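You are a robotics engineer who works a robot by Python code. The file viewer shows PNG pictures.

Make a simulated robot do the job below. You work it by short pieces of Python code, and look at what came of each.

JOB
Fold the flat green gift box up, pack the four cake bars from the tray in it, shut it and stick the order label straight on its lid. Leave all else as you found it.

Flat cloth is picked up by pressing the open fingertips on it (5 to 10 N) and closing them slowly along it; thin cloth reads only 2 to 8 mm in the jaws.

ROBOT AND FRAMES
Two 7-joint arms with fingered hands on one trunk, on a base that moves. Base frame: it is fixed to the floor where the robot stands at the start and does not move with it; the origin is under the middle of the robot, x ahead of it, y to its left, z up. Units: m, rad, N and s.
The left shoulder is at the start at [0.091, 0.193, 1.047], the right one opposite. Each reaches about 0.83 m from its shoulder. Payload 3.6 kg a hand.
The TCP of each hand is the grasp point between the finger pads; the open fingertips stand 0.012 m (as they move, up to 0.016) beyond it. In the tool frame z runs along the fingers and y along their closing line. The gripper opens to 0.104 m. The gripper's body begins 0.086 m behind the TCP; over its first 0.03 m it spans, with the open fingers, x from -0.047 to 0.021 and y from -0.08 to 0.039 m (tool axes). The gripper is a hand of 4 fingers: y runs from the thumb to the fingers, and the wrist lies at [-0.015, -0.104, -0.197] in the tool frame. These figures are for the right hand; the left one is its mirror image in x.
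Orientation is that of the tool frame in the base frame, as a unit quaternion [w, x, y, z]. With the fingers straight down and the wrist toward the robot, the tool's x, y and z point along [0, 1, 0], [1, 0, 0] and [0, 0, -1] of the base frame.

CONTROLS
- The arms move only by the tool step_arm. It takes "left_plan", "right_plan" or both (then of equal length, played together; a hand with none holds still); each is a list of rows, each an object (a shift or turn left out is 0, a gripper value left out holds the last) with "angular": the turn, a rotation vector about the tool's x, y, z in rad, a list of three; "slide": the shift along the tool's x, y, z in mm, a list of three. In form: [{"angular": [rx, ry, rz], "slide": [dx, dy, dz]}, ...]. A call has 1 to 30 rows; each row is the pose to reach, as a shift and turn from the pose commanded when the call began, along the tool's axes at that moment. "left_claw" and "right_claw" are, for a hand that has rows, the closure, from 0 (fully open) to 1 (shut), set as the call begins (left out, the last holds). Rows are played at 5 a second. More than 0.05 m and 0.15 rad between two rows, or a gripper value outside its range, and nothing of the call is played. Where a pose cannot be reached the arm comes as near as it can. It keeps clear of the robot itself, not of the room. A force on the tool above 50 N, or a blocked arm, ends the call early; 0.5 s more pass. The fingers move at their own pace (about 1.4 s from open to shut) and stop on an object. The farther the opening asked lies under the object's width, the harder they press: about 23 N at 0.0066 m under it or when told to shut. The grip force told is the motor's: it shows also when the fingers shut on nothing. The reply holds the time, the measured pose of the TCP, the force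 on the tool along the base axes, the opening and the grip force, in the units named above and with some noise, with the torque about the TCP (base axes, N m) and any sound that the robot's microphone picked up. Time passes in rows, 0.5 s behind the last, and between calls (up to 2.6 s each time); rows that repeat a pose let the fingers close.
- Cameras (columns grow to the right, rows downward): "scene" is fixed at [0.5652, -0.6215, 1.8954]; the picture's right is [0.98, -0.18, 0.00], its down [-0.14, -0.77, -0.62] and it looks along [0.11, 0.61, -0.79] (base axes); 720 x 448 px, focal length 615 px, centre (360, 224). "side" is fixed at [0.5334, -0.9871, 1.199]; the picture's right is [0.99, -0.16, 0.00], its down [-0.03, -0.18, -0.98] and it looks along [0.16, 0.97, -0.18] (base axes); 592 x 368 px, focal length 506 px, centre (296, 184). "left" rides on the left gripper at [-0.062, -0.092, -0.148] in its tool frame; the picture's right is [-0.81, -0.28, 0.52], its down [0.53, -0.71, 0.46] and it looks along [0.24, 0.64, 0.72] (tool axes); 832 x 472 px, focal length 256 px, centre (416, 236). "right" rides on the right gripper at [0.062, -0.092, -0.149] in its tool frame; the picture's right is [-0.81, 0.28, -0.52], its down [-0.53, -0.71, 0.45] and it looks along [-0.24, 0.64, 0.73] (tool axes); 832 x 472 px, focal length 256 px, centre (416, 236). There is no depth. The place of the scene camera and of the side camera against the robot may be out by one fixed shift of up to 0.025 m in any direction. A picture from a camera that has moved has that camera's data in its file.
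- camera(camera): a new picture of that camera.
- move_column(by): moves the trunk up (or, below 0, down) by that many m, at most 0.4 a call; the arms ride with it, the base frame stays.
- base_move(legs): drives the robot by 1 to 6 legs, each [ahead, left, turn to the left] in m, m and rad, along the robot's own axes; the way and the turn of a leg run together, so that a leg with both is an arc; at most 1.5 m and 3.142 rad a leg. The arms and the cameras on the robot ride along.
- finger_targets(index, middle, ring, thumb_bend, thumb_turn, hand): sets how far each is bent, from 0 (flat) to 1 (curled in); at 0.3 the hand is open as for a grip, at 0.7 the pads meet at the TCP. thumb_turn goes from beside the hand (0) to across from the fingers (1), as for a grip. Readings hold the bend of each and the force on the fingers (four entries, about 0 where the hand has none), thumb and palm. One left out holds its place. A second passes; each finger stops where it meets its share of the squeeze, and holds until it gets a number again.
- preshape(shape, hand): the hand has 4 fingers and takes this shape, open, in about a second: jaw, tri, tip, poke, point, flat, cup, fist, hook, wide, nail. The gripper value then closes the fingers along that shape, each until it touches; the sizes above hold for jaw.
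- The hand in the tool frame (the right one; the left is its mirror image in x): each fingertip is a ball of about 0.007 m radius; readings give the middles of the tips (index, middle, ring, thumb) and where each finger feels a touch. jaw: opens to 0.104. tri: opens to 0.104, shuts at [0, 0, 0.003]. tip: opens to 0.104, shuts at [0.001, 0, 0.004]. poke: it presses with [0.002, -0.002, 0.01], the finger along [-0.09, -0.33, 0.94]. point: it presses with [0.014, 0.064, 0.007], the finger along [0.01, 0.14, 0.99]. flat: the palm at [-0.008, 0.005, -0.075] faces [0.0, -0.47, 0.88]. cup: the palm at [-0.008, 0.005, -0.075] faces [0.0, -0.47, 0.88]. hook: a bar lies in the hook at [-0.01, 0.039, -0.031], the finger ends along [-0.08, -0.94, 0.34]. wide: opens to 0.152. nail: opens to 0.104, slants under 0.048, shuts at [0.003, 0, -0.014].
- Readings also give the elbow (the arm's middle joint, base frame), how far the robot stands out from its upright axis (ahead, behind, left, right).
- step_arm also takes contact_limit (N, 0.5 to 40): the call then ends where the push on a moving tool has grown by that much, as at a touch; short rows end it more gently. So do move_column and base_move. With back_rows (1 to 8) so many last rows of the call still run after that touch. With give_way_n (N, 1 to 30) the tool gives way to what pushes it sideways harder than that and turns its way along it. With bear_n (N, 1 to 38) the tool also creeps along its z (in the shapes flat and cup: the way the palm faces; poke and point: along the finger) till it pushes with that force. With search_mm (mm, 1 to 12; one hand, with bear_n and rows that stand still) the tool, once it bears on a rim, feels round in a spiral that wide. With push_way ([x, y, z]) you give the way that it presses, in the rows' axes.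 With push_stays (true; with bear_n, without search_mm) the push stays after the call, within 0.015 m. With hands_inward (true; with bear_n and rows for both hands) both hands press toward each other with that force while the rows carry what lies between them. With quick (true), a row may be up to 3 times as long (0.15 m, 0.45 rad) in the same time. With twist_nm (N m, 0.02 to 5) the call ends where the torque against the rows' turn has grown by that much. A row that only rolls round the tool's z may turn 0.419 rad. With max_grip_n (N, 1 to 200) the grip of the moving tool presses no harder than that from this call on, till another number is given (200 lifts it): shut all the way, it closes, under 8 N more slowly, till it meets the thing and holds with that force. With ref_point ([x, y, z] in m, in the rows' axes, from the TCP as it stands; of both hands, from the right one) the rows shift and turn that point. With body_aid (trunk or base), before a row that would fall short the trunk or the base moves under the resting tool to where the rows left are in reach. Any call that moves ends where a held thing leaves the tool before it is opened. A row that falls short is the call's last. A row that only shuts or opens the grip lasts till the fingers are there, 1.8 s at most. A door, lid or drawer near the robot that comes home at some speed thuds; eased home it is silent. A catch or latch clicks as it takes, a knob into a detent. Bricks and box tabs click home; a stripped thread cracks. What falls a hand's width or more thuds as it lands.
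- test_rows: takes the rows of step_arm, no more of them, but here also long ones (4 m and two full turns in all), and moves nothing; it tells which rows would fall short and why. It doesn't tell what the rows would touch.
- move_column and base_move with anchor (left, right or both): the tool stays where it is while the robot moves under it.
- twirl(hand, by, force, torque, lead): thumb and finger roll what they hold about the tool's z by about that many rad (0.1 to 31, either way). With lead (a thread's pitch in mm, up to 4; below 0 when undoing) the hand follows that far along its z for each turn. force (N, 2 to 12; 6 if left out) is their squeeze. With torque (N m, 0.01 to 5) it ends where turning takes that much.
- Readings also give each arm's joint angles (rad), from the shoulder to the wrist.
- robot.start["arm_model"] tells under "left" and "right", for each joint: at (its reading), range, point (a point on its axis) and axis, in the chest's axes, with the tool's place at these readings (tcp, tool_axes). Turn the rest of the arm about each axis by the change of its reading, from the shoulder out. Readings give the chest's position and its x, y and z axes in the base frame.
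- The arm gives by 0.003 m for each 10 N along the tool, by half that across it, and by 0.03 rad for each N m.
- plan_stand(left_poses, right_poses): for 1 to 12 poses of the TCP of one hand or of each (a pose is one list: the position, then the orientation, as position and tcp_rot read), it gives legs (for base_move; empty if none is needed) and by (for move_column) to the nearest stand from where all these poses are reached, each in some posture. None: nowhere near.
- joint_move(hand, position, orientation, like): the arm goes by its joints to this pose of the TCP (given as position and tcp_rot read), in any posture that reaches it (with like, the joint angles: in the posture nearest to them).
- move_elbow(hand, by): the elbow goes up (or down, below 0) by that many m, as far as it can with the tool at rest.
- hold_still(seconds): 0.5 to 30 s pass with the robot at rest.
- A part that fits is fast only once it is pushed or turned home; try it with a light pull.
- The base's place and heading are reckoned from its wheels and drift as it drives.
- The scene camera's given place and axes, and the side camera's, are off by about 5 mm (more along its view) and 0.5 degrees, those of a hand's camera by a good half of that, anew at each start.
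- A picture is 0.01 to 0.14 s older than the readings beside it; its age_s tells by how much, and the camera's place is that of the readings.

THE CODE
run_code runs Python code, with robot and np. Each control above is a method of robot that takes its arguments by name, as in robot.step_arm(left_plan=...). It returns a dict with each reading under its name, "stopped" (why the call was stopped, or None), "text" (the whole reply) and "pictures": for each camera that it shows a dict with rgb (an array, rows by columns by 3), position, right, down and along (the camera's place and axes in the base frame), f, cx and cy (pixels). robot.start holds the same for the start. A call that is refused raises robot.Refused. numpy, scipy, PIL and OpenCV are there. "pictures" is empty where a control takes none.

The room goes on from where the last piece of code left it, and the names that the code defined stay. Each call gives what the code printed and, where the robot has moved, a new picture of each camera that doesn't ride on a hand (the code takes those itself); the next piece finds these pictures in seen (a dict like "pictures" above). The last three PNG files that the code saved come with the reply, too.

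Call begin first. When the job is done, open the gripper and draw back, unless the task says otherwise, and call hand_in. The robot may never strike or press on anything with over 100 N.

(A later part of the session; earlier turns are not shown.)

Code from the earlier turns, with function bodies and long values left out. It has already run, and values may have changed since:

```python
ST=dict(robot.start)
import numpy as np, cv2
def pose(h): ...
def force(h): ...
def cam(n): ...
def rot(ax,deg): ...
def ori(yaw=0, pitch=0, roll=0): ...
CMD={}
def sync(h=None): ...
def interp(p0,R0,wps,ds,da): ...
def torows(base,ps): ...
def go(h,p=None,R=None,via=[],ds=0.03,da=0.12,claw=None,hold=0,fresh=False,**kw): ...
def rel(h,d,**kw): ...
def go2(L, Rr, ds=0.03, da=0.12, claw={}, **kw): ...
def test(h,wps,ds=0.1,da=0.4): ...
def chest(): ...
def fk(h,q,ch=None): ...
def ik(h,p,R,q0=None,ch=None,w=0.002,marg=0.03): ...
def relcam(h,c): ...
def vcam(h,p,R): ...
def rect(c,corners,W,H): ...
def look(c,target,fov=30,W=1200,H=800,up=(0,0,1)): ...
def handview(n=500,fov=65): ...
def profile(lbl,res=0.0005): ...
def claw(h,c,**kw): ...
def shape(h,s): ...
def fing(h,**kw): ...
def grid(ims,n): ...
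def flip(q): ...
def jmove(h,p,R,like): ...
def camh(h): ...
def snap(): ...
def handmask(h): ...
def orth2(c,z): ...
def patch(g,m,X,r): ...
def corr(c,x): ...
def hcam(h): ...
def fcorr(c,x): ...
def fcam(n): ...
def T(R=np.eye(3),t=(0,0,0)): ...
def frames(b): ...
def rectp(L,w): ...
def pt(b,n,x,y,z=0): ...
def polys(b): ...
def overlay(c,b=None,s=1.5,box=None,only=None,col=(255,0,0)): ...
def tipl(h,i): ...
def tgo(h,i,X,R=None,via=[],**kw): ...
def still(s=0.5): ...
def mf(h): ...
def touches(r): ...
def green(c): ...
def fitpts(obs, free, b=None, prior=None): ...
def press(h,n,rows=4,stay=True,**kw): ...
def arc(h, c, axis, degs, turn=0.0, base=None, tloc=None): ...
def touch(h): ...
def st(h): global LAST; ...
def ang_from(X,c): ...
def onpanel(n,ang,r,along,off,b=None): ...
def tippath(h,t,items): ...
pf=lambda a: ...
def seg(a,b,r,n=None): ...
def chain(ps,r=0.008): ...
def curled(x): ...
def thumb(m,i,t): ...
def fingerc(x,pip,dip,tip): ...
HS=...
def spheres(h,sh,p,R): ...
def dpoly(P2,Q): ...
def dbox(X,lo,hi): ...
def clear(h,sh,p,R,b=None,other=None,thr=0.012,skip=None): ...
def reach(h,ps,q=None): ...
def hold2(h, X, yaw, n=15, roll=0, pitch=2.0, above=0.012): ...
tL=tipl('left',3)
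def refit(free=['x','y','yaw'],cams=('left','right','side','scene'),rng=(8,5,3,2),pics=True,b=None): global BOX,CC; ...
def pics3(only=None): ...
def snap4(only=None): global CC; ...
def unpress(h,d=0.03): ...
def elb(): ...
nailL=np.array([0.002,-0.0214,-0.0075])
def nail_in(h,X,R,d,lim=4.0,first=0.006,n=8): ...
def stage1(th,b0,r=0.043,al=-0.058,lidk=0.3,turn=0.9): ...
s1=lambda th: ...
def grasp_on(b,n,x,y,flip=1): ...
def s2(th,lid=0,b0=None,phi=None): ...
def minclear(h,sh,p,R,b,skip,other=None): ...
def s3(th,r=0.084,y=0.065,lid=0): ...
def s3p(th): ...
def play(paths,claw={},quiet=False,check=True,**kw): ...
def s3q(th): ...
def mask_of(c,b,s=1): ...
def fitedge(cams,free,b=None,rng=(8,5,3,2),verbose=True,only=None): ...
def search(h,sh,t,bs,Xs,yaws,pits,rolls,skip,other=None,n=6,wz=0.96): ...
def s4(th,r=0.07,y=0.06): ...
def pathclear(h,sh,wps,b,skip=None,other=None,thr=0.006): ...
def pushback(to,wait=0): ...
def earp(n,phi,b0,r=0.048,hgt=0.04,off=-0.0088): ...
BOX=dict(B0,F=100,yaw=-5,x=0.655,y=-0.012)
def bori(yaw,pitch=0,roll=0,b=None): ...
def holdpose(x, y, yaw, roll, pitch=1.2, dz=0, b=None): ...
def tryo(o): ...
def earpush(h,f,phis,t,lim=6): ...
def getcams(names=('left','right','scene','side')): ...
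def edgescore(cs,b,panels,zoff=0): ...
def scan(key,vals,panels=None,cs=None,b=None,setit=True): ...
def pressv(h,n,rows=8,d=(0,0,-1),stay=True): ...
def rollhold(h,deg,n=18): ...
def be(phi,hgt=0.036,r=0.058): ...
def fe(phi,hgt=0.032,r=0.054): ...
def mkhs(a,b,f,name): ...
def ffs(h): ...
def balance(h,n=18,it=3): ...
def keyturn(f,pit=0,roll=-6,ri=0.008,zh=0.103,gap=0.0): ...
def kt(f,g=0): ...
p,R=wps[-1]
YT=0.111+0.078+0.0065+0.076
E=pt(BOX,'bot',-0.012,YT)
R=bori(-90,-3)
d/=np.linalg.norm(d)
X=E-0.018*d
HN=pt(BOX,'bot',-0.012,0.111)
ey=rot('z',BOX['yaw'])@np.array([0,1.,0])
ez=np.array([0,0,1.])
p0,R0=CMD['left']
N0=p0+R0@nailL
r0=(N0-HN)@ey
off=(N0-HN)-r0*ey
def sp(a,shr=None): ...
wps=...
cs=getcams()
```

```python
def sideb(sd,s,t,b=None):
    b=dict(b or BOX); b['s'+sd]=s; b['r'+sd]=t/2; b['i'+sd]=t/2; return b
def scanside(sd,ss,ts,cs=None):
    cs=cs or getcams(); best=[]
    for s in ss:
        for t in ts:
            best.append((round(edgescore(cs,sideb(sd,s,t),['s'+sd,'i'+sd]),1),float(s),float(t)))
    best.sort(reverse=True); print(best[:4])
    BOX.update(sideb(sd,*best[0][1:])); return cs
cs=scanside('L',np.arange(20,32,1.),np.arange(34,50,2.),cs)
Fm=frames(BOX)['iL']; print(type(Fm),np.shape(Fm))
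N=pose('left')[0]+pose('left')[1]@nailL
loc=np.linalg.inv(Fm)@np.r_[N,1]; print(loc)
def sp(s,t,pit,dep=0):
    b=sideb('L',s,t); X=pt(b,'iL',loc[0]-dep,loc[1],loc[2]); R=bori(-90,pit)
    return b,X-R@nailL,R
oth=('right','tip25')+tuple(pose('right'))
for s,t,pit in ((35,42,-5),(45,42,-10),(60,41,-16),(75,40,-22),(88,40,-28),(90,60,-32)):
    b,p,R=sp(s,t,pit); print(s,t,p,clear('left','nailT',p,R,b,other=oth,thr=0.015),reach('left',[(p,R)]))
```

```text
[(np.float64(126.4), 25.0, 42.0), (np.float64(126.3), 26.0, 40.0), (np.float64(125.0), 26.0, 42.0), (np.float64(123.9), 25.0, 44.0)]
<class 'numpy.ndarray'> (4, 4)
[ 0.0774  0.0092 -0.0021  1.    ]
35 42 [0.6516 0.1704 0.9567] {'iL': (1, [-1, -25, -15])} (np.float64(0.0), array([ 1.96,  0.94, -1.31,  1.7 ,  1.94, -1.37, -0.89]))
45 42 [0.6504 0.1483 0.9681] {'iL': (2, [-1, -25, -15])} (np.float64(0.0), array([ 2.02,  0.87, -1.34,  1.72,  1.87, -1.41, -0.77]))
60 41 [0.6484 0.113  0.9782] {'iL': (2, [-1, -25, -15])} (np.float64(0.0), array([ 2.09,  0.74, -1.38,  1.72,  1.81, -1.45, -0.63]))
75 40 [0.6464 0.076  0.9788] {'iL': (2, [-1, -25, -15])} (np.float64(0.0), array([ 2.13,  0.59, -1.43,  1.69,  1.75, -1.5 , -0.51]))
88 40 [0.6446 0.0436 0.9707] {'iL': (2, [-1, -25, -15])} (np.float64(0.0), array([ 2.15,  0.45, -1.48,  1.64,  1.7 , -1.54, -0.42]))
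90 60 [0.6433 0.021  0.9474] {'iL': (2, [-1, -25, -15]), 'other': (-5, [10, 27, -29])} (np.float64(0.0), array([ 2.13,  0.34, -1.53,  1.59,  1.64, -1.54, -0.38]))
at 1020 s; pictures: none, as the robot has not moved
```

```python
for seq in (((31,42,-4,0.001),(38,42,-7,0.0015),(45,42,-10,0.002)),((52,42,-13,0.002),(60,42,-16,0.002)),((68,42,-19,0.002),(75,42,-22,0.002)),((82,42,-25,0.002),(87,42,-27,0.002))):
    wps=[sp(*q)[1:] for q in seq]
    go('left',wps[-1][0],wps[-1][1],via=wps[:-1],ds=0.008,quiet=True)
    print(seq[-1],end=' '); st('left')
    if ffs('left')[4]<0.2 or ffs('left')[4]>10: break
cs=scanside('L',np.arange(30,96,3.),np.arange(0,70,4.)); cs=scanside('L',BOX['sL']+np.arange(-3,4,1.),2*BOX['iL']+np.arange(-4,5,2.),cs); snap4()
```

```text
(45, 42, -10, 0.002) left F [0.33 0.94 0.29] idx [0.6436 0.1528 1.0131] thb [0.6484 0.1705 0.9851] ff [0.0, 0.0, 0.0, 0.0, 1.1, 0.0] left_touch: [-, -, -, [0.0015, -0.0213, -0.0081]] []
(60, 42, -16, 0.002) left F [-0.11  0.41 -0.14] idx [0.6408 0.1131 1.0251] thb [0.6443 0.1337 1.0001] ff [0.0, 0.1, 0.0, 0.1, 0.8, 0.0] left_touch: [-, -, -, [0.0018, -0.0218, -0.0082]] []
(75, 42, -22, 0.002) left F [-0.02  0.53  0.2 ] idx [0.6382 0.0683 1.0245] thb [0.6424 0.0904 1.0016] ff [0.0, 0.0, 0.1, 0.1, 0.7, 0.1] left_touch: [-, -, -, [0.0019, -0.0214, -0.0064]] []
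(87, 42, -27, 0.002) left F [0.34 0.34 0.13] idx [0.6372 0.0351 1.0165] thb [0.6414 0.0592 0.9956] ff [0.0, 0.1, 0.1, 0.0, 1.0, 0.0] left_touch: [-, -, -, [0.0019, -0.0219, -0.0076]] []
[(np.float64(129.5), 90.0, 40.0), (np.float64(121.5), 90.0, 36.0), (np.float64(120.2), 93.0, 32.0), (np.float64(114.8), 90.0, 32.0)]
[(np.float64(130.6), 90.0, 38.0), (np.float64(129.5), 90.0, 40.0), (np.float64(128.6), 91.0, 36.0), (np.float64(128.0), 90.0, 42.0)]
at 1029 s; pictures: scene, side, a.png, b.png, c.png
```

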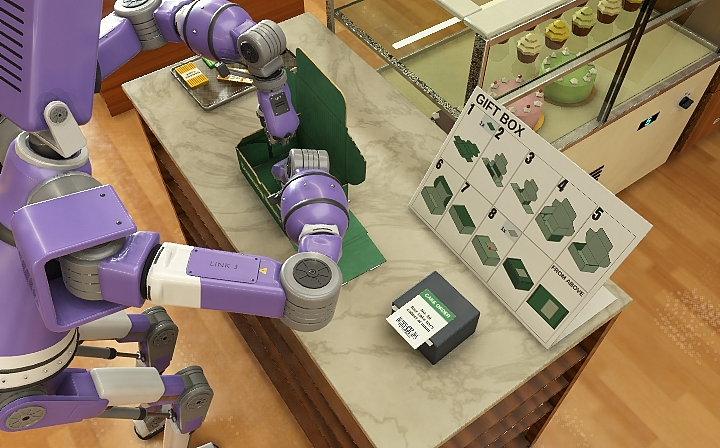

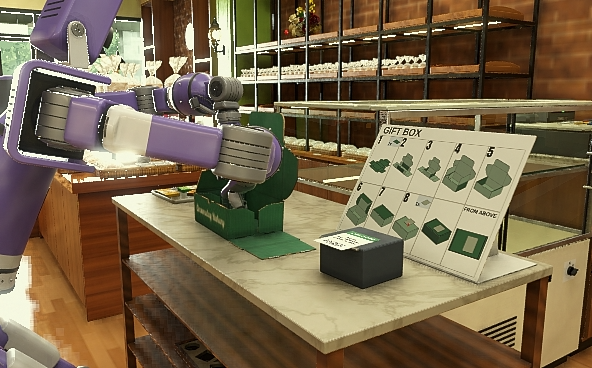

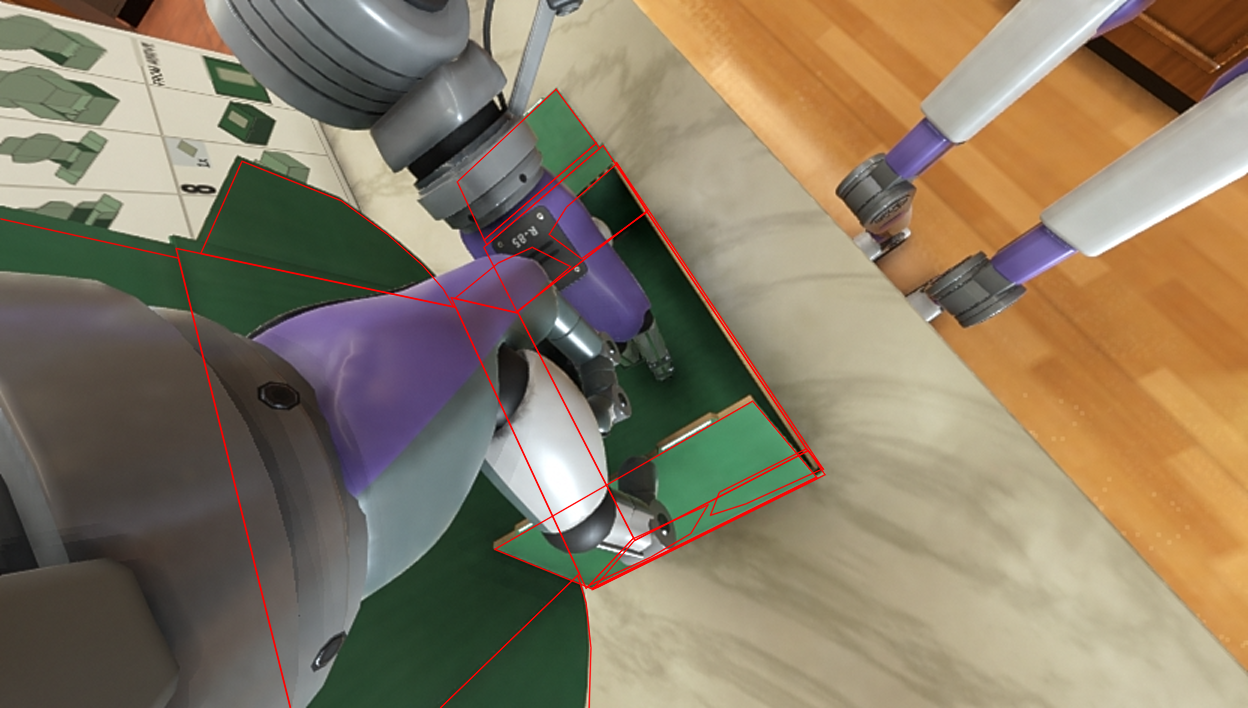

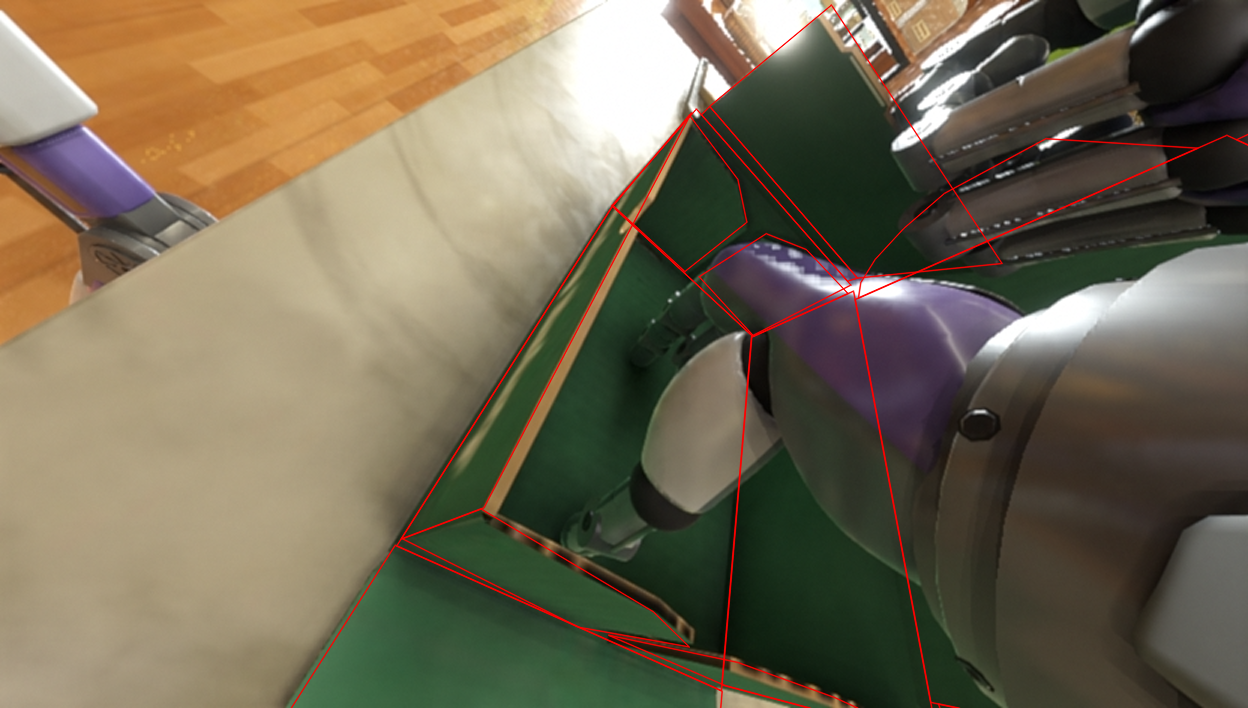

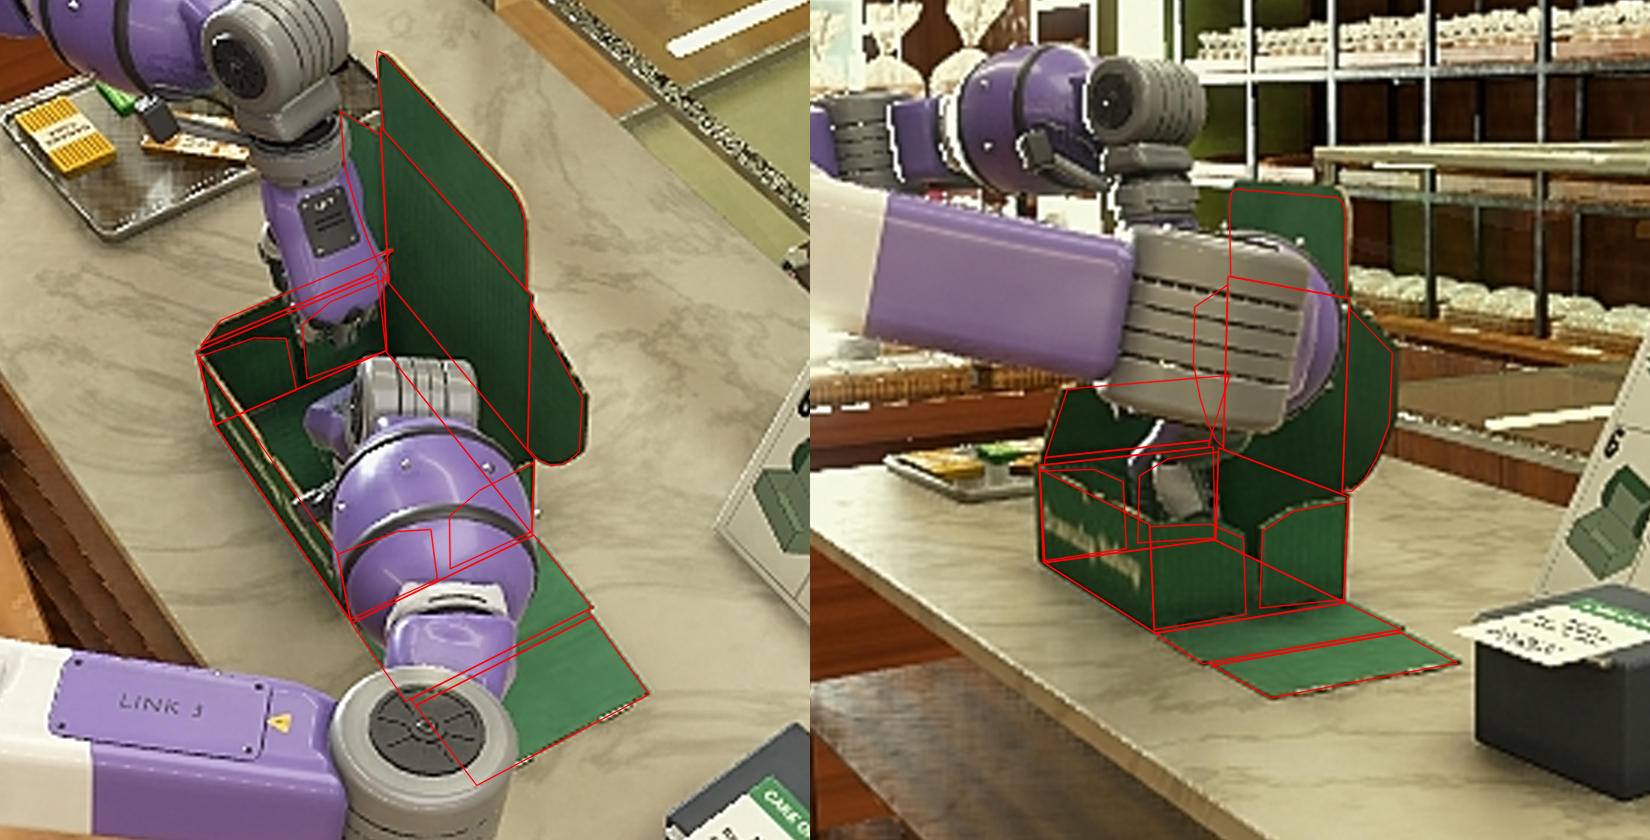

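```python
still(3)
seq=((80,35,-20,0.002),(70,28,-12,0.002),(60,20,-5,0.002),(50,15,0,0.0))
wps=[sp(*q)[1:] for q in seq]
p,R=wps[-1]; wps.append((p+[0,0.02,0.05],R)); wps.append((p+[0,0.05,0.06],ori(-85,5)))
go('left',wps[-1][0],wps[-1][1],via=wps[:-1],ds=0.015,quiet=True); st('left')
shape('left','tip'); claw('left',0.0)
cs=scanside('L',np.arange(45,96,3.),np.arange(0,50,4.)); cs=scanside('L',BOX['sL']+np.arange(-3,4,1.),2*BOX['iL']+np.arange(-4,5,2.),cs); snap4()
print(tipl('left',0),tipl('left',3))
```

```text
left F [-0.18  0.11  0.25] idx [0.643  0.2385 1.0731] thb [0.6449 0.2481 1.0425] ff [0.1, 0.0, 0.0, 0.1, 0.0, 0.1] None []
[(np.float64(129.4), 57.0, 32.0), (np.float64(126.1), 60.0, 28.0), (np.float64(125.0), 63.0, 20.0), (np.float64(125.0), 60.0, 24.0)]
[(np.float64(132.2), 58.0, 28.0), (np.float64(129.4), 57.0, 32.0), (np.float64(129.4), 57.0, 30.0), (np.float64(129.1), 58.0, 30.0)]
[0.0007 0.0568 0.0027] [ 0.     -0.0587  0.002 ]
at 1039 s; pictures: scene, side, a.png, b.png, c.png
```

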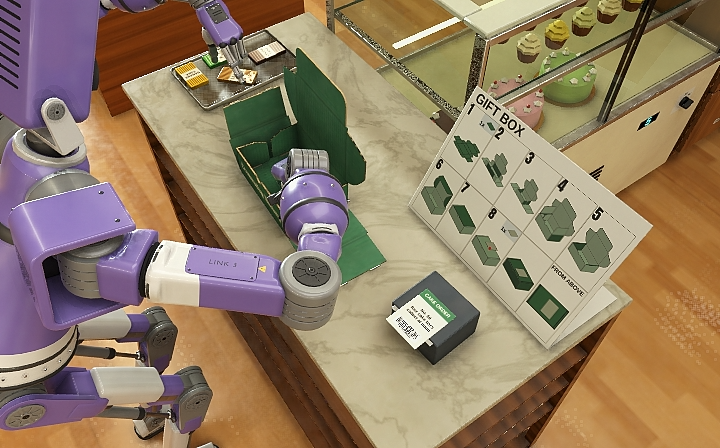

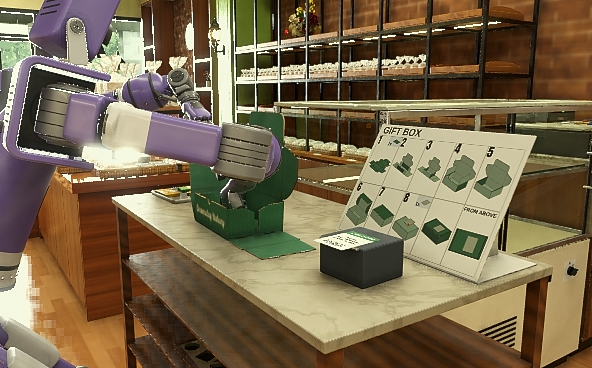

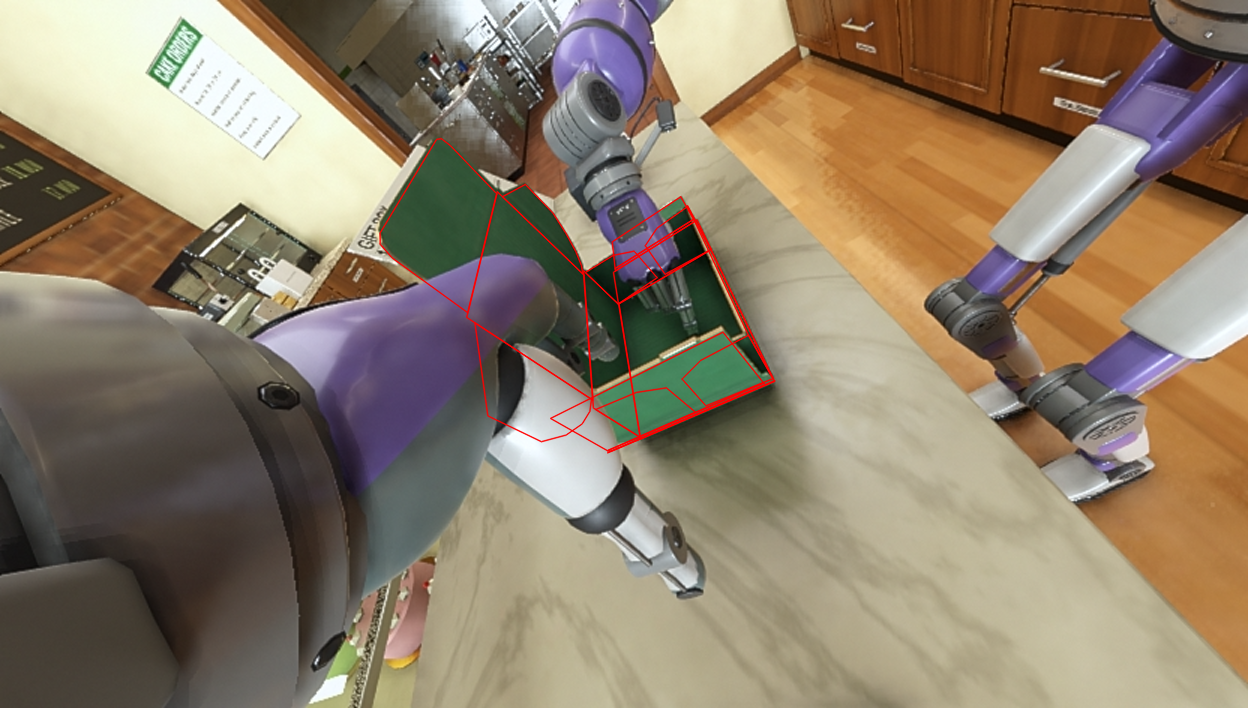

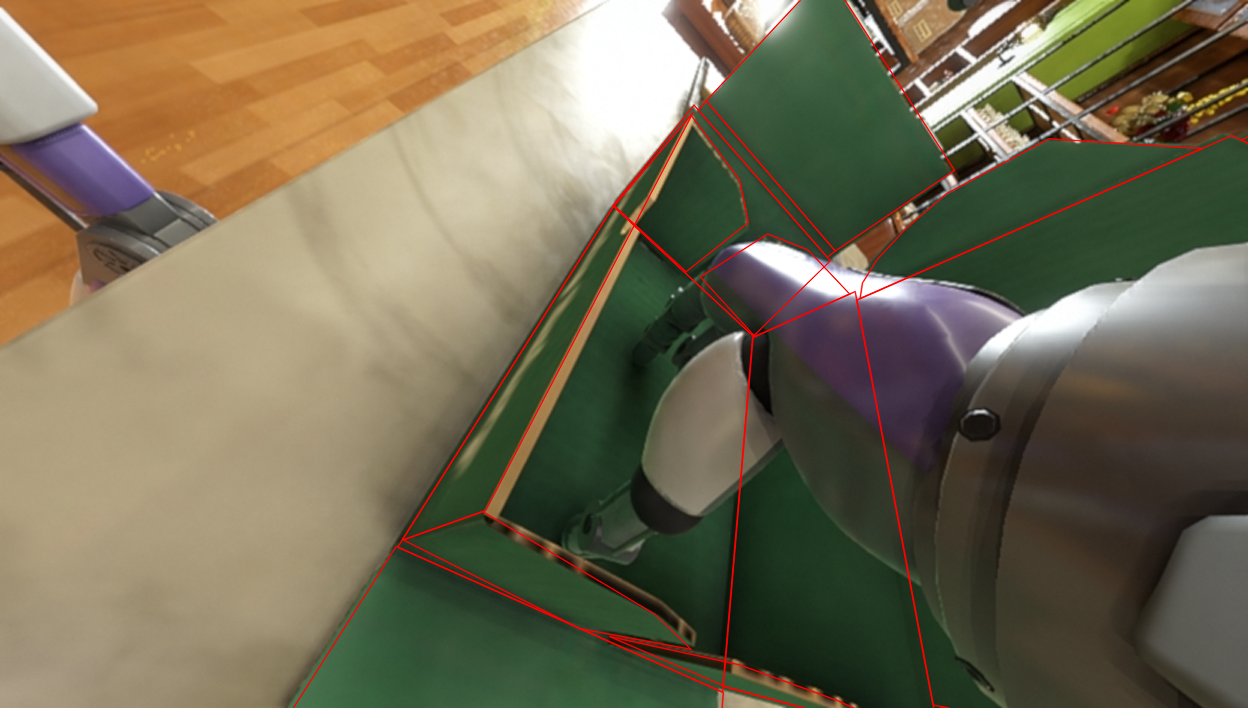

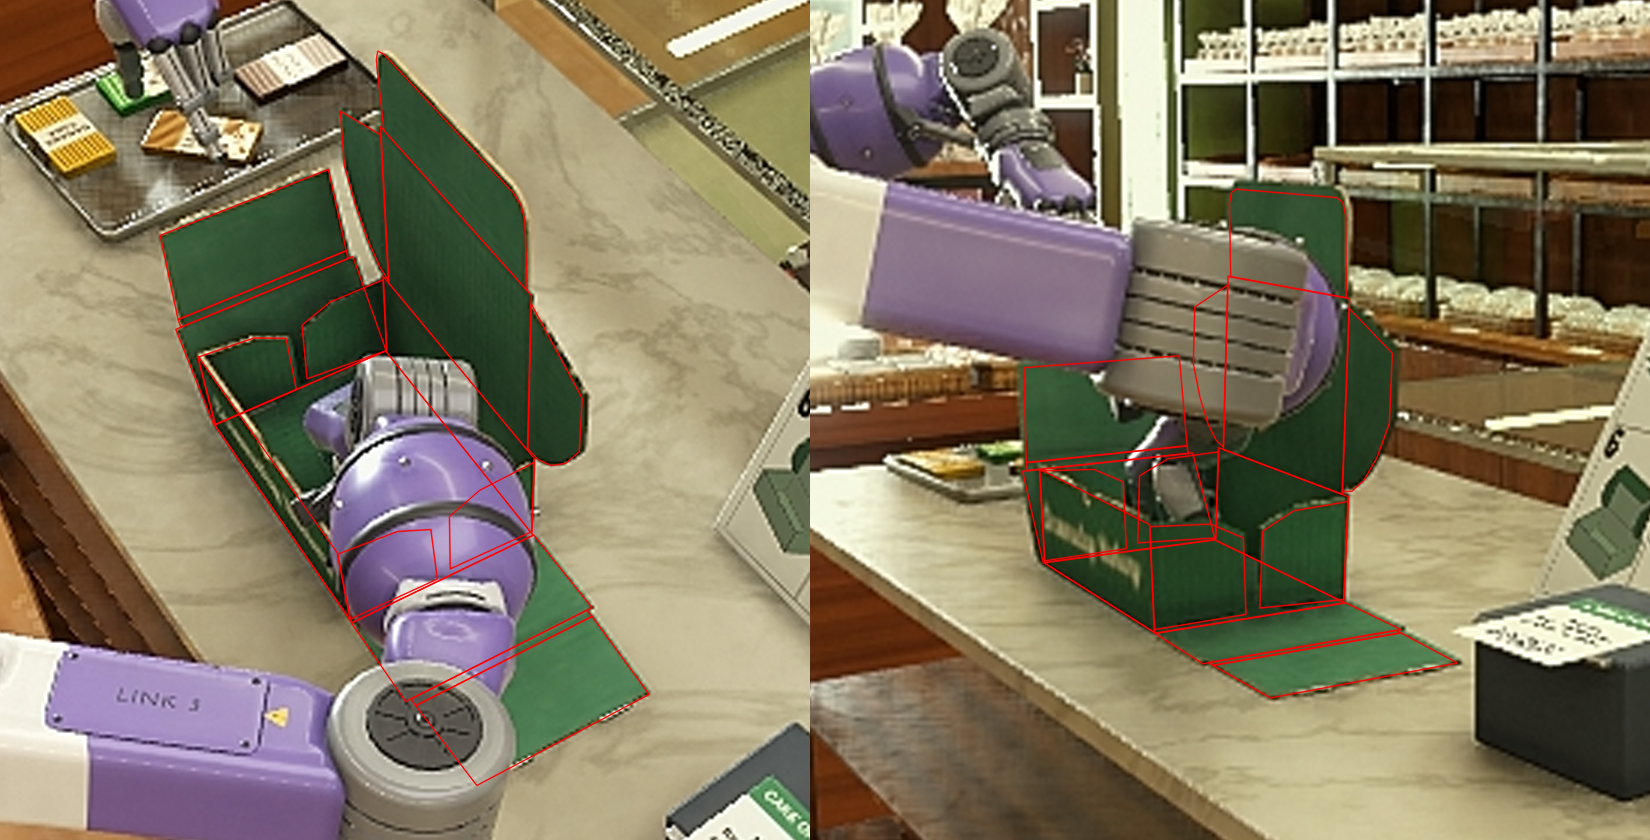

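```python
shape('left','jaw'); claw('left',0.4)
print([tipl('left',i) for i in range(4)])
print(len(HS['jaw']),len(HS['jaw1']))
J0=np.array(HS['jaw']); J1=np.array(HS['jaw1'])
print(np.round(J0*1000).astype(int).tolist()); print(np.round(J1*1000).astype(int).tolist())
```

```text
[array([-0.0059,  0.0381,  0.0041]), array([0.011 , 0.039 , 0.0039]), array([0.0274, 0.0394, 0.0002]), array([ 0.0001, -0.039 ,  0.0034])]
68 69
[[6, 30, -81, 8], [6, 32, -75, 8], [6, 34, -69, 8], [6, 36, -63, 8], [6, 38, -58, 8], [6, 40, -52, 8], [6, 42, -46, 8], [6, 44, -40, 8], [6, 46, -34, 8], [6, 46, -34, 8], [6, 48, -28, 8], [6, 50, -22, 8], [6, 52, -16, 8], [6, 54, -10, 8], [6, 54, -10, 7], [6, 56, -3, 7], [6, 58, 3, 7], [-11, 30, -81, 8], [-11, 34, -76, 8], [-11, 37, -71, 8], [-11, 41, -66, 8], [-11, 45, -61, 8], [-11, 48, -56, 8], [-11, 52, -51, 8], [-11, 56, -46, 8], [-11, 60, -41, 8], [-11, 60, -41, 8], [-11, 60, -34, 8], [-11, 60, -27, 8], [-11, 60, -19, 8], [-11, 60, -12, 8], [-11, 60, -12, 7], [-11, 59, -4, 7], [-11, 58, 4, 7], [-28, 30, -81, 8], [-28, 33, -75, 8], [-28, 36, -69, 8], [-28, 39, -63, 8], [-28, 41, -56, 8], [-28, 44, -50, 8], [-28, 47, -44, 8], [-28, 50, -38, 8], [-28, 50, -38, 8], [-28, 52, -32, 8], [-28, 53, -26, 8], [-28, 54, -19, 8], [-28, 56, -13, 8], [-28, 56, -13, 7], [-28, 57, -6, 7], [-28, 59, 0, 7], [3, -32, -95, 15], [3, -34, -89, 15], [2, -36, -82, 15], [2, -37, -76, 15], [1, -39, -69, 15], [1, -41, -63, 15], [0, -43, -56, 15], [0, -44, -50, 15], [0, -44, -50, 10], [0, -47, -44, 10], [0, -50, -37, 10], [0, -52, -30, 10], [0, -54, -24, 10], [0, -57, -18, 10], [0, -57, -18, 8], [0, -58, -11, 8], [0, -58, -5, 8], [0, -59, 2, 8]]
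[[6, 30, -81, 8], [6, 28, -75, 8], [6, 26, -69, 8], [6, 24, -64, 8], [6, 22, -58, 8], [6, 20, -52, 8], [6, 18, -46, 8], [6, 16, -40, 8], [6, 14, -34, 8], [6, 14, -34, 8], [6, 12, -28, 8], [6, 9, -22, 8], [6, 7, -15, 8], [6, 4, -9, 8], [6, 4, -9, 7], [6, 5, -2, 7], [6, 5, 4, 7], [-11, 30, -81, 8], [-11, 30, -75, 8], [-11, 30, -68, 8], [-11, 30, -62, 8], [-11, 30, -56, 8], [-11, 29, -50, 8], [-11, 29, -44, 8], [-11, 29, -37, 8], [-11, 29, -31, 8], [-11, 29, -31, 8], [-11, 25, -26, 8], [-11, 22, -20, 8], [-11, 18, -14, 8], [-11, 14, -9, 8], [-11, 14, -9, 7], [-11, 10, -2, 7], [-11, 5, 4, 7], [-28, 30, -81, 8], [-28, 29, -75, 8], [-28, 28, -69, 8], [-28, 26, -63, 8], [-28, 25, -58, 8], [-28, 24, -52, 8], [-28, 22, -46, 8], [-28, 21, -40, 8], [-28, 20, -34, 8], [-28, 20, -34, 8], [-28, 18, -28, 8], [-28, 15, -23, 8], [-28, 12, -18, 8], [-28, 10, -12, 8], [-28, 10, -12, 7], [-28, 8, -6, 7], [-28, 6, 0, 7], [3, -32, -95, 15], [3, -31, -88, 15], [2, -30, -82, 15], [2, -29, -75, 15], [1, -28, -69, 15], [1, -27, -62, 15], [0, -26, -56, 15], [0, -26, -49, 15], [0, -26, -49, 10], [0, -22, -43, 10], [0, -20, -37, 10], [0, -16, -30, 10], [0, -14, -24, 10], [0, -10, -18, 10], [0, -10, -18, 8], [0, -9, -11, 8], [0, -8, -5, 8], [0, -6, 2, 8]]
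at 1041 s; pictures: scene, side
```

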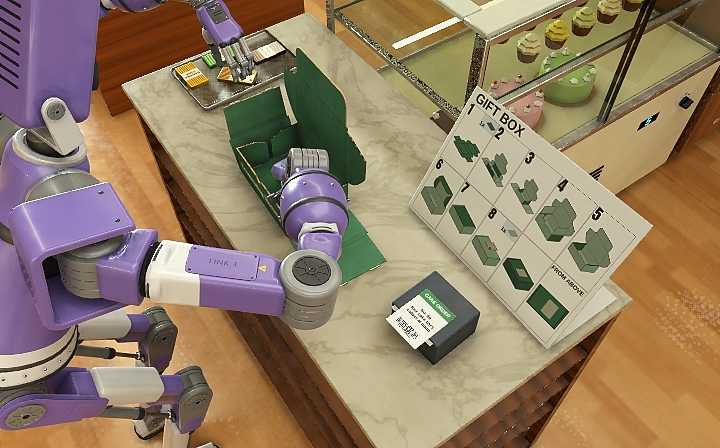

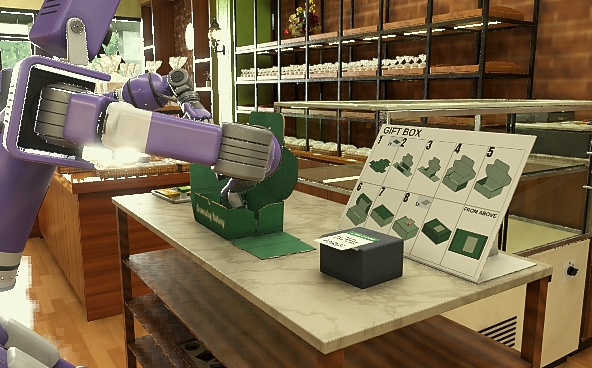

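```python
J0b=np.insert(J0,38,(J0[37]+J0[38])/2,axis=0)
def jawsh(c):
    HS['jawc']=(J0b*(1-c)+J1*c).tolist(); return 'jawc'
def rollpose(sd,s,t,d,pit,c=None,x0=-0.011,sq=0.0005):
    sg=1 if sd=='L' else -1
    b=sideb(sd,s,t)
    Fi=frames(b)['i'+sd]; ex=rot('z',BOX['yaw'])@np.array([1.,0,0]); eo=rot('z',BOX['yaw'])@np.array([0,sg,0.])
    X=pt(b,'i'+sd,d,0,-0.0087)+x0*ex
    yo=(X-pt(b,'bot',0,0))@eo
    if c is None:
        L=(0.111+0.0087-sq-yo)/np.cos(np.radians(pit)); c=min(1,(0.119-L)/0.104)
    L=0.119-0.104*c
    R=bori(-90*sg,pit)
    return b,X-R@np.array([0,L/2,0.004]),R,c
plan=[(50,28,.058,18,.42),(58,28,.058,18,.42),(75,32,.058,18,.42),(90,38,.058,18,.42),(90,60,.058,18,.42),(90,80,.058,18,.42),(90,92,.058,18,.42),(90,105,.058,15,None),(90,120,.057,11,None),(90,135,.055,7,None),(90,150,.051,3,None),(90,165,.047,0,None),(90,180,.045,-2,None)]
for q in plan:
    b,p,R,c=rollpose('L',*q)
    th=p+R@np.array([0,-(0.119-0.104*c)/2,0.003])
    print(q[:2],round(c,2),'thumb',th,clear('left',jawsh(c),p,R,b,other=oth,thr=0.008))
```

```text
(50, 28) 0.42 thumb [0.6562 0.2495 0.9392] {'iL': (-3, [11, 41, -11])}
(58, 28) 0.42 thumb [0.6552 0.232  0.9483] {'iL': (-1, [11, 41, -11])}
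(75, 32) 0.42 thumb [0.6528 0.1874 0.9585] {'iL': (2, [11, 36, 4])}
(90, 38) 0.42 thumb [0.6504 0.1451 0.9539] {'iL': (1, [11, 36, 4])}
(90, 60) 0.42 thumb [0.6494 0.127  0.9388] {'iL': (1, [11, 36, 4])}
(90, 80) 0.42 thumb [0.6488 0.1163 0.9203] {'sL': (3, [0, -37, 2]), 'rL': (3, [0, -37, 2]), 'iL': (0, [11, 36, 4])}
(90, 92) 0.42 thumb [0.6487 0.1132 0.9079] {'eFL': (4, [0, -37, 2]), 'sL': (-1, [0, -37, 2]), 'rL': (2, [0, -37, -5]), 'iL': (0, [11, 36, 4])}
(90, 105) 0.43 thumb [0.6486 0.1126 0.8981] {'eFL': (2, [0, -36, 2]), 'sL': (-1, [0, -36, 2]), 'rL': (2, [0, -37, -18]), 'iL': (-1, [11, 35, 4])}
(90, 120) 0.48 thumb [0.6486 0.1126 0.8891] {'eFL': (2, [0, -33, 2]), 'sL': (-1, [0, -33, 2]), 'rL': (3, [0, -35, -24]), 'iL': (-1, [11, 32, 4])}
(90, 135) 0.57 thumb [0.6486 0.1125 0.8825] {'eFL': (1, [0, -29, 2]), 'sL': (-2, [0, -29, 2]), 'rL': (3, [0, -32, -30]), 'iL': (-1, [11, 28, 4])}
(90, 150) 0.69 thumb [0.6486 0.1124 0.8794] {'eFL': (1, [0, -23, 2]), 'sL': (-2, [0, -23, 2]), 'rL': (4, [0, -28, -30]), 'iL': (-2, [11, 22, 4])}
(90, 165) 0.81 thumb [0.6486 0.1124 0.8777] {'eFL': (1, [0, -16, 2]), 'sL': (-2, [0, -16, 2]), 'rL': (5, [0, -25, -37]), 'iL': (-2, [11, 15, 4])}
(90, 180) 0.92 thumb [0.6486 0.1123 0.8758] {'eFL': (-1, [-6, 9, -9]), 'eBL': (5, [28, 10, 0]), 'sL': (-2, [0, -10, 2]), 'rL': (6, [0, -22, -37]), 'iL': (-4, [-6, 9, -9])}
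at 1041 s; pictures: none, as the robot has not moved
```

```python
claw('left',0.42)
b,p,R,c=rollpose('L',46,28,.058,18,.42)
wps=[(p+[0,0.015,0.05],R),(p,R)]
print(pathclear('left',jawsh(.42),wps,BOX,other=oth))
go('left',p,R,via=wps[:-1],quiet=True); st('left')
for seq in (((58,28),(67,30),(75,32)),((83,35),(90,38)),((90,50),(90,62)),((90,72),(90,82)),((90,92),)):
    wps=[rollpose('L',s,t,.058,18,.42)[1:3] for s,t in seq]
    go('left',wps[-1][0],wps[-1][1],via=wps[:-1],ds=0.008,quiet=True)
    print(seq[-1],end=' '); st('left')
    if np.linalg.norm(force('left'))>8: break
cs=scanside('L',np.arange(80,96,2.),np.arange(70,110,4.)); snap4()
```

```text
{}
left F [ 0.11 -0.36  0.19] idx [0.6454 0.1837 0.9549] thb [0.6551 0.2557 0.9329] ff [0.0, 0.1, 0.0, 0.0, 0.0, 0.1] None []
(75, 32) left F [0.05 0.39 0.51] idx [0.6405 0.1128 0.9831] thb [0.6502 0.1848 0.9611] ff [0.0, 0.2, 0.0, 0.1, 0.0, 0.0] None []
(90, 38) left F [0.58 1.33 0.43] idx [0.638  0.0742 0.9776] thb [0.6473 0.1446 0.956 ] ff [1.4, 0.0, 0.0, 0.0, 0.0, 0.0] left_touch: [[-0.0101, 0.0397, 0.0115], -, -, -] []
(90, 62) left F [-0.04  1.31  1.1 ] idx [0.6366 0.0503 0.961 ] thb [0.6457 0.1244 0.9383] ff [1.4, 0.0, 0.1, 0.1, 0.0, 0.0] left_touch: [[-0.0102, 0.0424, 0.0125], -, -, -] []
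(90, 82) left F [-0.09  0.56  1.01] idx [0.6388 0.0428 0.9399] thb [0.6476 0.1147 0.9185] ff [0.1, 1.2, 0.1, 0.1, 0.0, 0.0] left_touch: [-, [0.0081, 0.0371, 0.012], -, -] []
(90, 92) left F [-0.18  1.56  1.86] idx [0.6393 0.0402 0.9303] thb [0.6487 0.1126 0.9079] ff [0.0, 1.4, 0.1, 0.0, 1.4, 0.0] left_touch: [-, [0.0103, 0.0361, 0.0132], -, [0.0005, -0.0321, 0.0052]] []
[(np.float64(130.2), 92.0, 90.0), (np.float64(122.5), 92.0, 86.0), (np.float64(121.0), 92.0, 94.0), (np.float64(120.9), 92.0, 74.0)]
at 1054 s; pictures: scene, side, a.png, b.png, c.png
```

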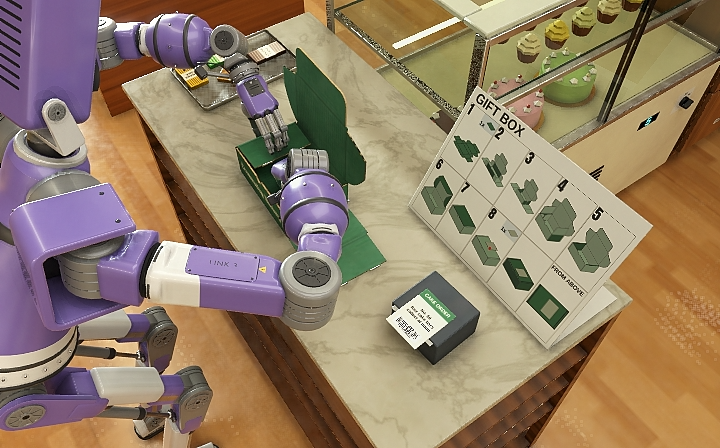

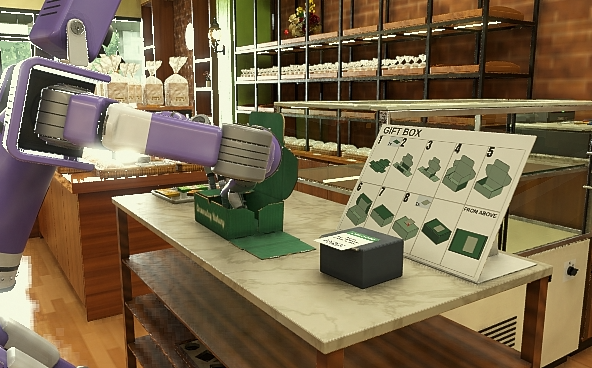

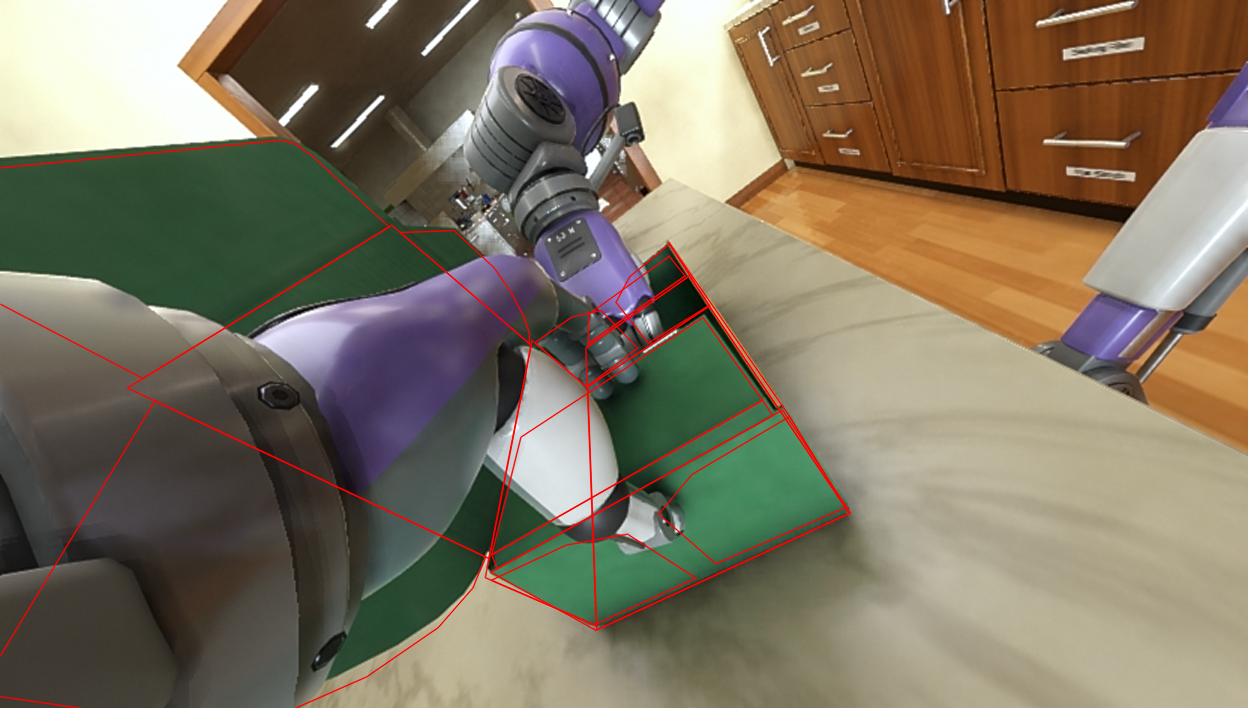

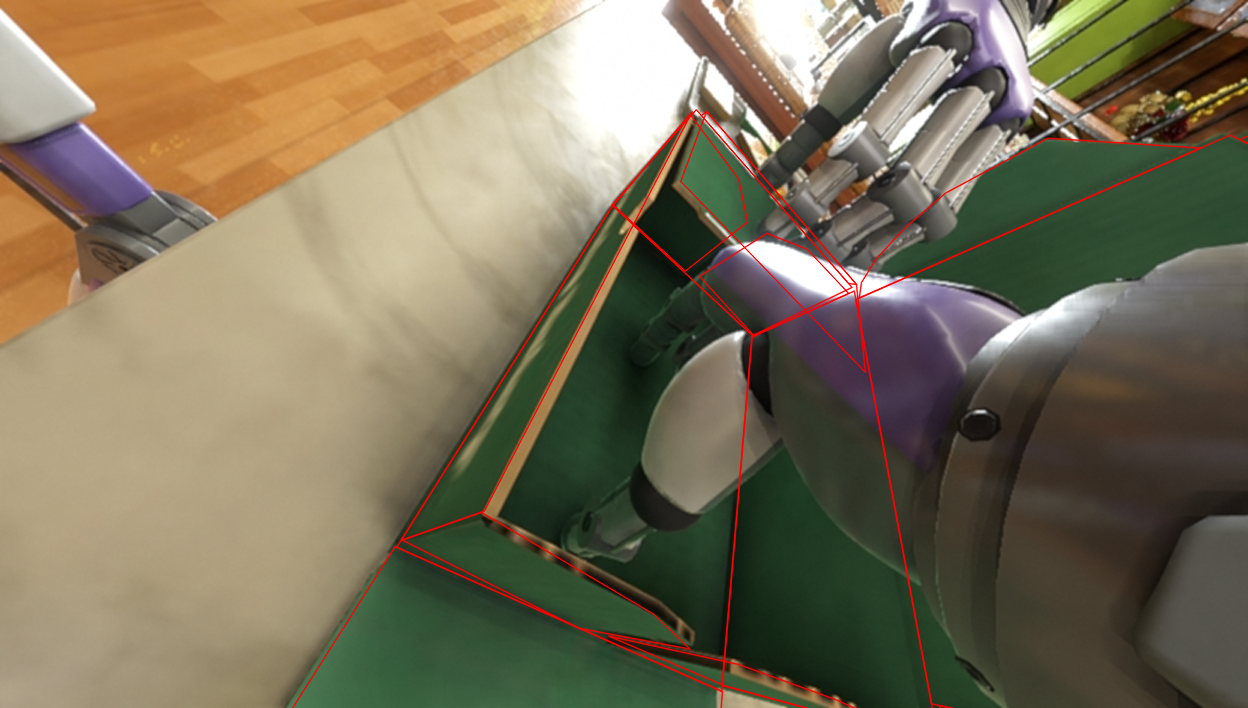

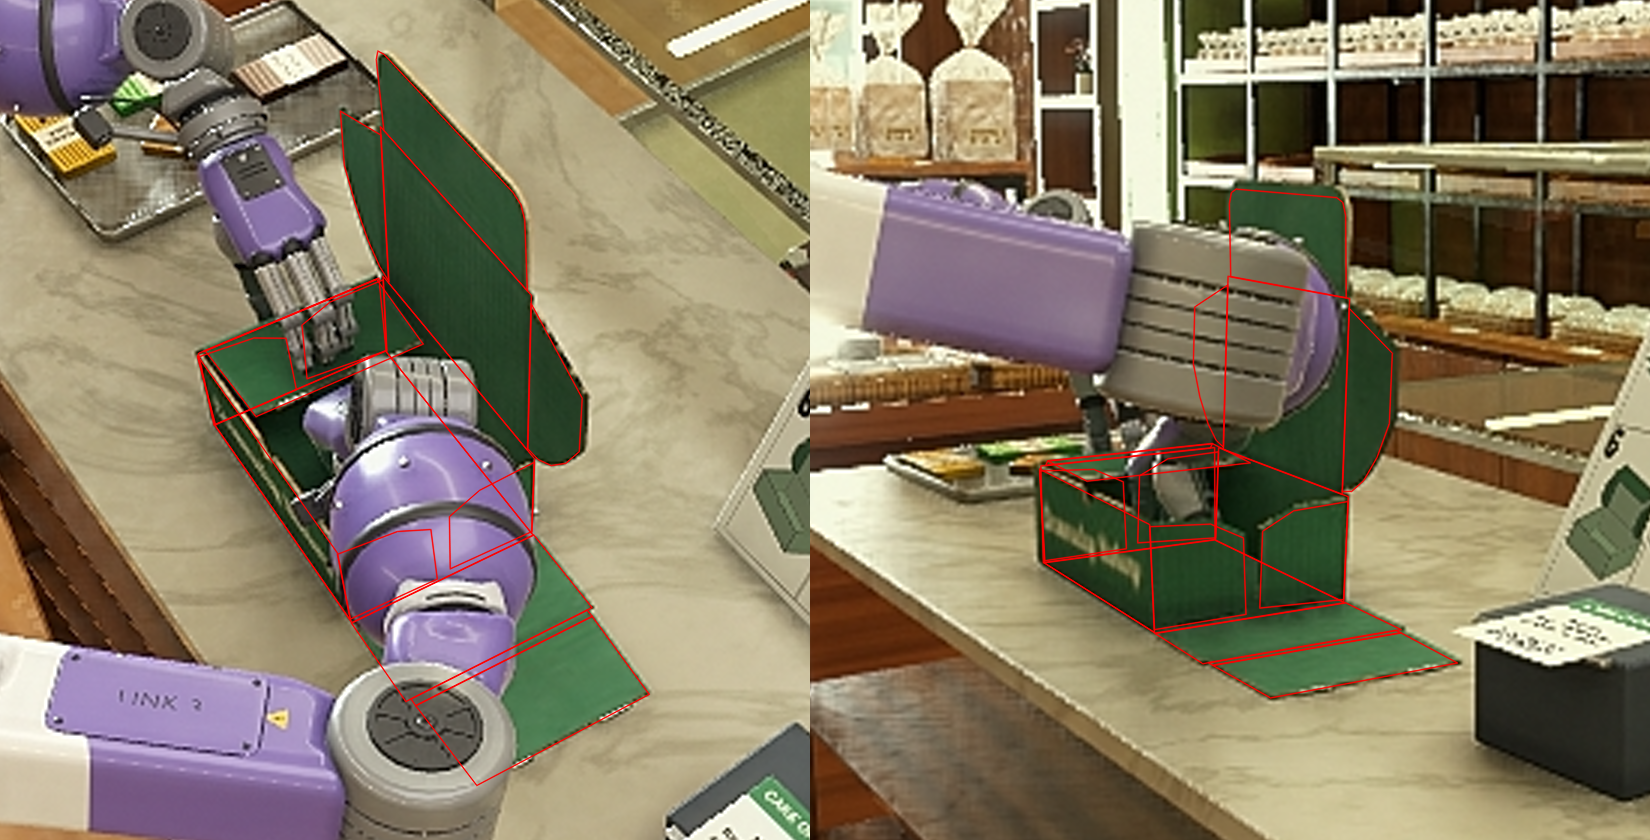

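```python
def rollstep(h,sd,t,mg=10,sq=-0.001):
    d=np.interp(t,(92,105,120,135,150,165,180),(.058,.058,.057,.055,.051,.047,.045))
    pit=np.interp(t,(92,105,120,135,150,165,180),(18,15,11,7,3,0,-2))
    b,p,R,c=rollpose(sd,90,t,d,pit,None,sq=sq)
    go(h,p,R,ds=0.004,claw=float(np.clip(c,0.42,1)),quiet=True,max_grip_n=mg)
    print(t,round(c,2),ST.get(h+'_opening'),end=' '); st(h)
for t in (102,112,121,130,139,148,156):
    rollstep('left','L',t)
    if max(ffs('left'))>7 or np.linalg.norm(force('left'))>8: break
cs=scanside('L',np.arange(84,96,2.),np.arange(t-20,t+20,4.)); snap4()
```

```text
102 0.41 0.0604 left F [-0.    1.55  3.27] idx [0.6391 0.0395 0.9213] thb [0.6485 0.1119 0.9023] ff [0.1, 1.5, 0.0, 0.0, 2.6, 0.0] left_touch: [-, [0.0084, 0.0368, 0.0123], -, [-0.0006, -0.0322, 0.0054]] []
112 0.44 0.0539 left F [0.66 2.85 3.  ] idx [0.6392 0.0422 0.9091] thb [0.6492 0.1129 0.8929] ff [0.3, 0.8, 0.1, 0.0, 1.4, 0.0] left_touch: [[-0.0056, 0.032, 0.0093], [0.0095, 0.035, 0.012], -, [0.0008, -0.031, 0.0046]] []
121 0.47 0.051 left F [-0.16  1.35  2.51] idx [0.6392 0.0482 0.9018] thb [0.6496 0.1125 0.8897] ff [0.1, 1.1, 0.0, 0.1, 1.6, 0.0] left_touch: [-, [0.0101, 0.031, 0.0114], -, [0.0005, -0.0289, 0.0048]] []
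130 0.52 0.0467 left F [0.05 1.32 2.16] idx [0.6387 0.05   0.8943] thb [0.6492 0.1122 0.8849] ff [0.3, 0.0, 1.0, 0.1, 1.4, 0.0] left_touch: [[-0.0062, 0.0251, 0.0089], -, [0.0282, 0.0228, 0.0073], [0.0007, -0.0269, 0.0033]] []
139 0.59 0.0409 left F [0.8  1.8  3.12] idx [0.6383 0.0571 0.8882] thb [0.6486 0.1115 0.8825] ff [0.6, 0.4, 0.6, 0.0, 1.8, 0.1] left_touch: [[-0.0064, 0.0214, 0.0079], [0.0112, 0.0226, 0.0076], [0.0276, 0.0193, 0.0042], [0.0002, -0.0246, 0.004]] []
148 0.66 0.034 left F [0.43 2.72 2.82] idx [0.6388 0.0634 0.8848] thb [0.6482 0.1134 0.8816] ff [1.2, 0.6, 0.1, 0.0, 2.0, 0.0] left_touch: [[-0.0063, 0.0171, 0.0074], [0.0106, 0.018, 0.0078], -, [-0.0003, -0.0193, 0.0034]] []
156 0.72 0.0332 left F [-0.23  3.41  2.63] idx [0.6396 0.0714 0.8811] thb [0.6469 0.1131 0.8809] ff [1.3, 0.5, 0.0, 0.0, 3.6, 0.1] left_touch: [[-0.0054, 0.0141, 0.0052], [0.0108, 0.0132, 0.0058], -, [0.0003, -0.0168, 0.0027]] []
[(np.float64(130.2), 90.0, 148.0), (np.float64(125.2), 90.0, 152.0), (np.float64(123.2), 90.0, 136.0), (np.float64(122.5), 90.0, 156.0)]
at 1065 s; pictures: scene, side, a.png, b.png, c.png
```

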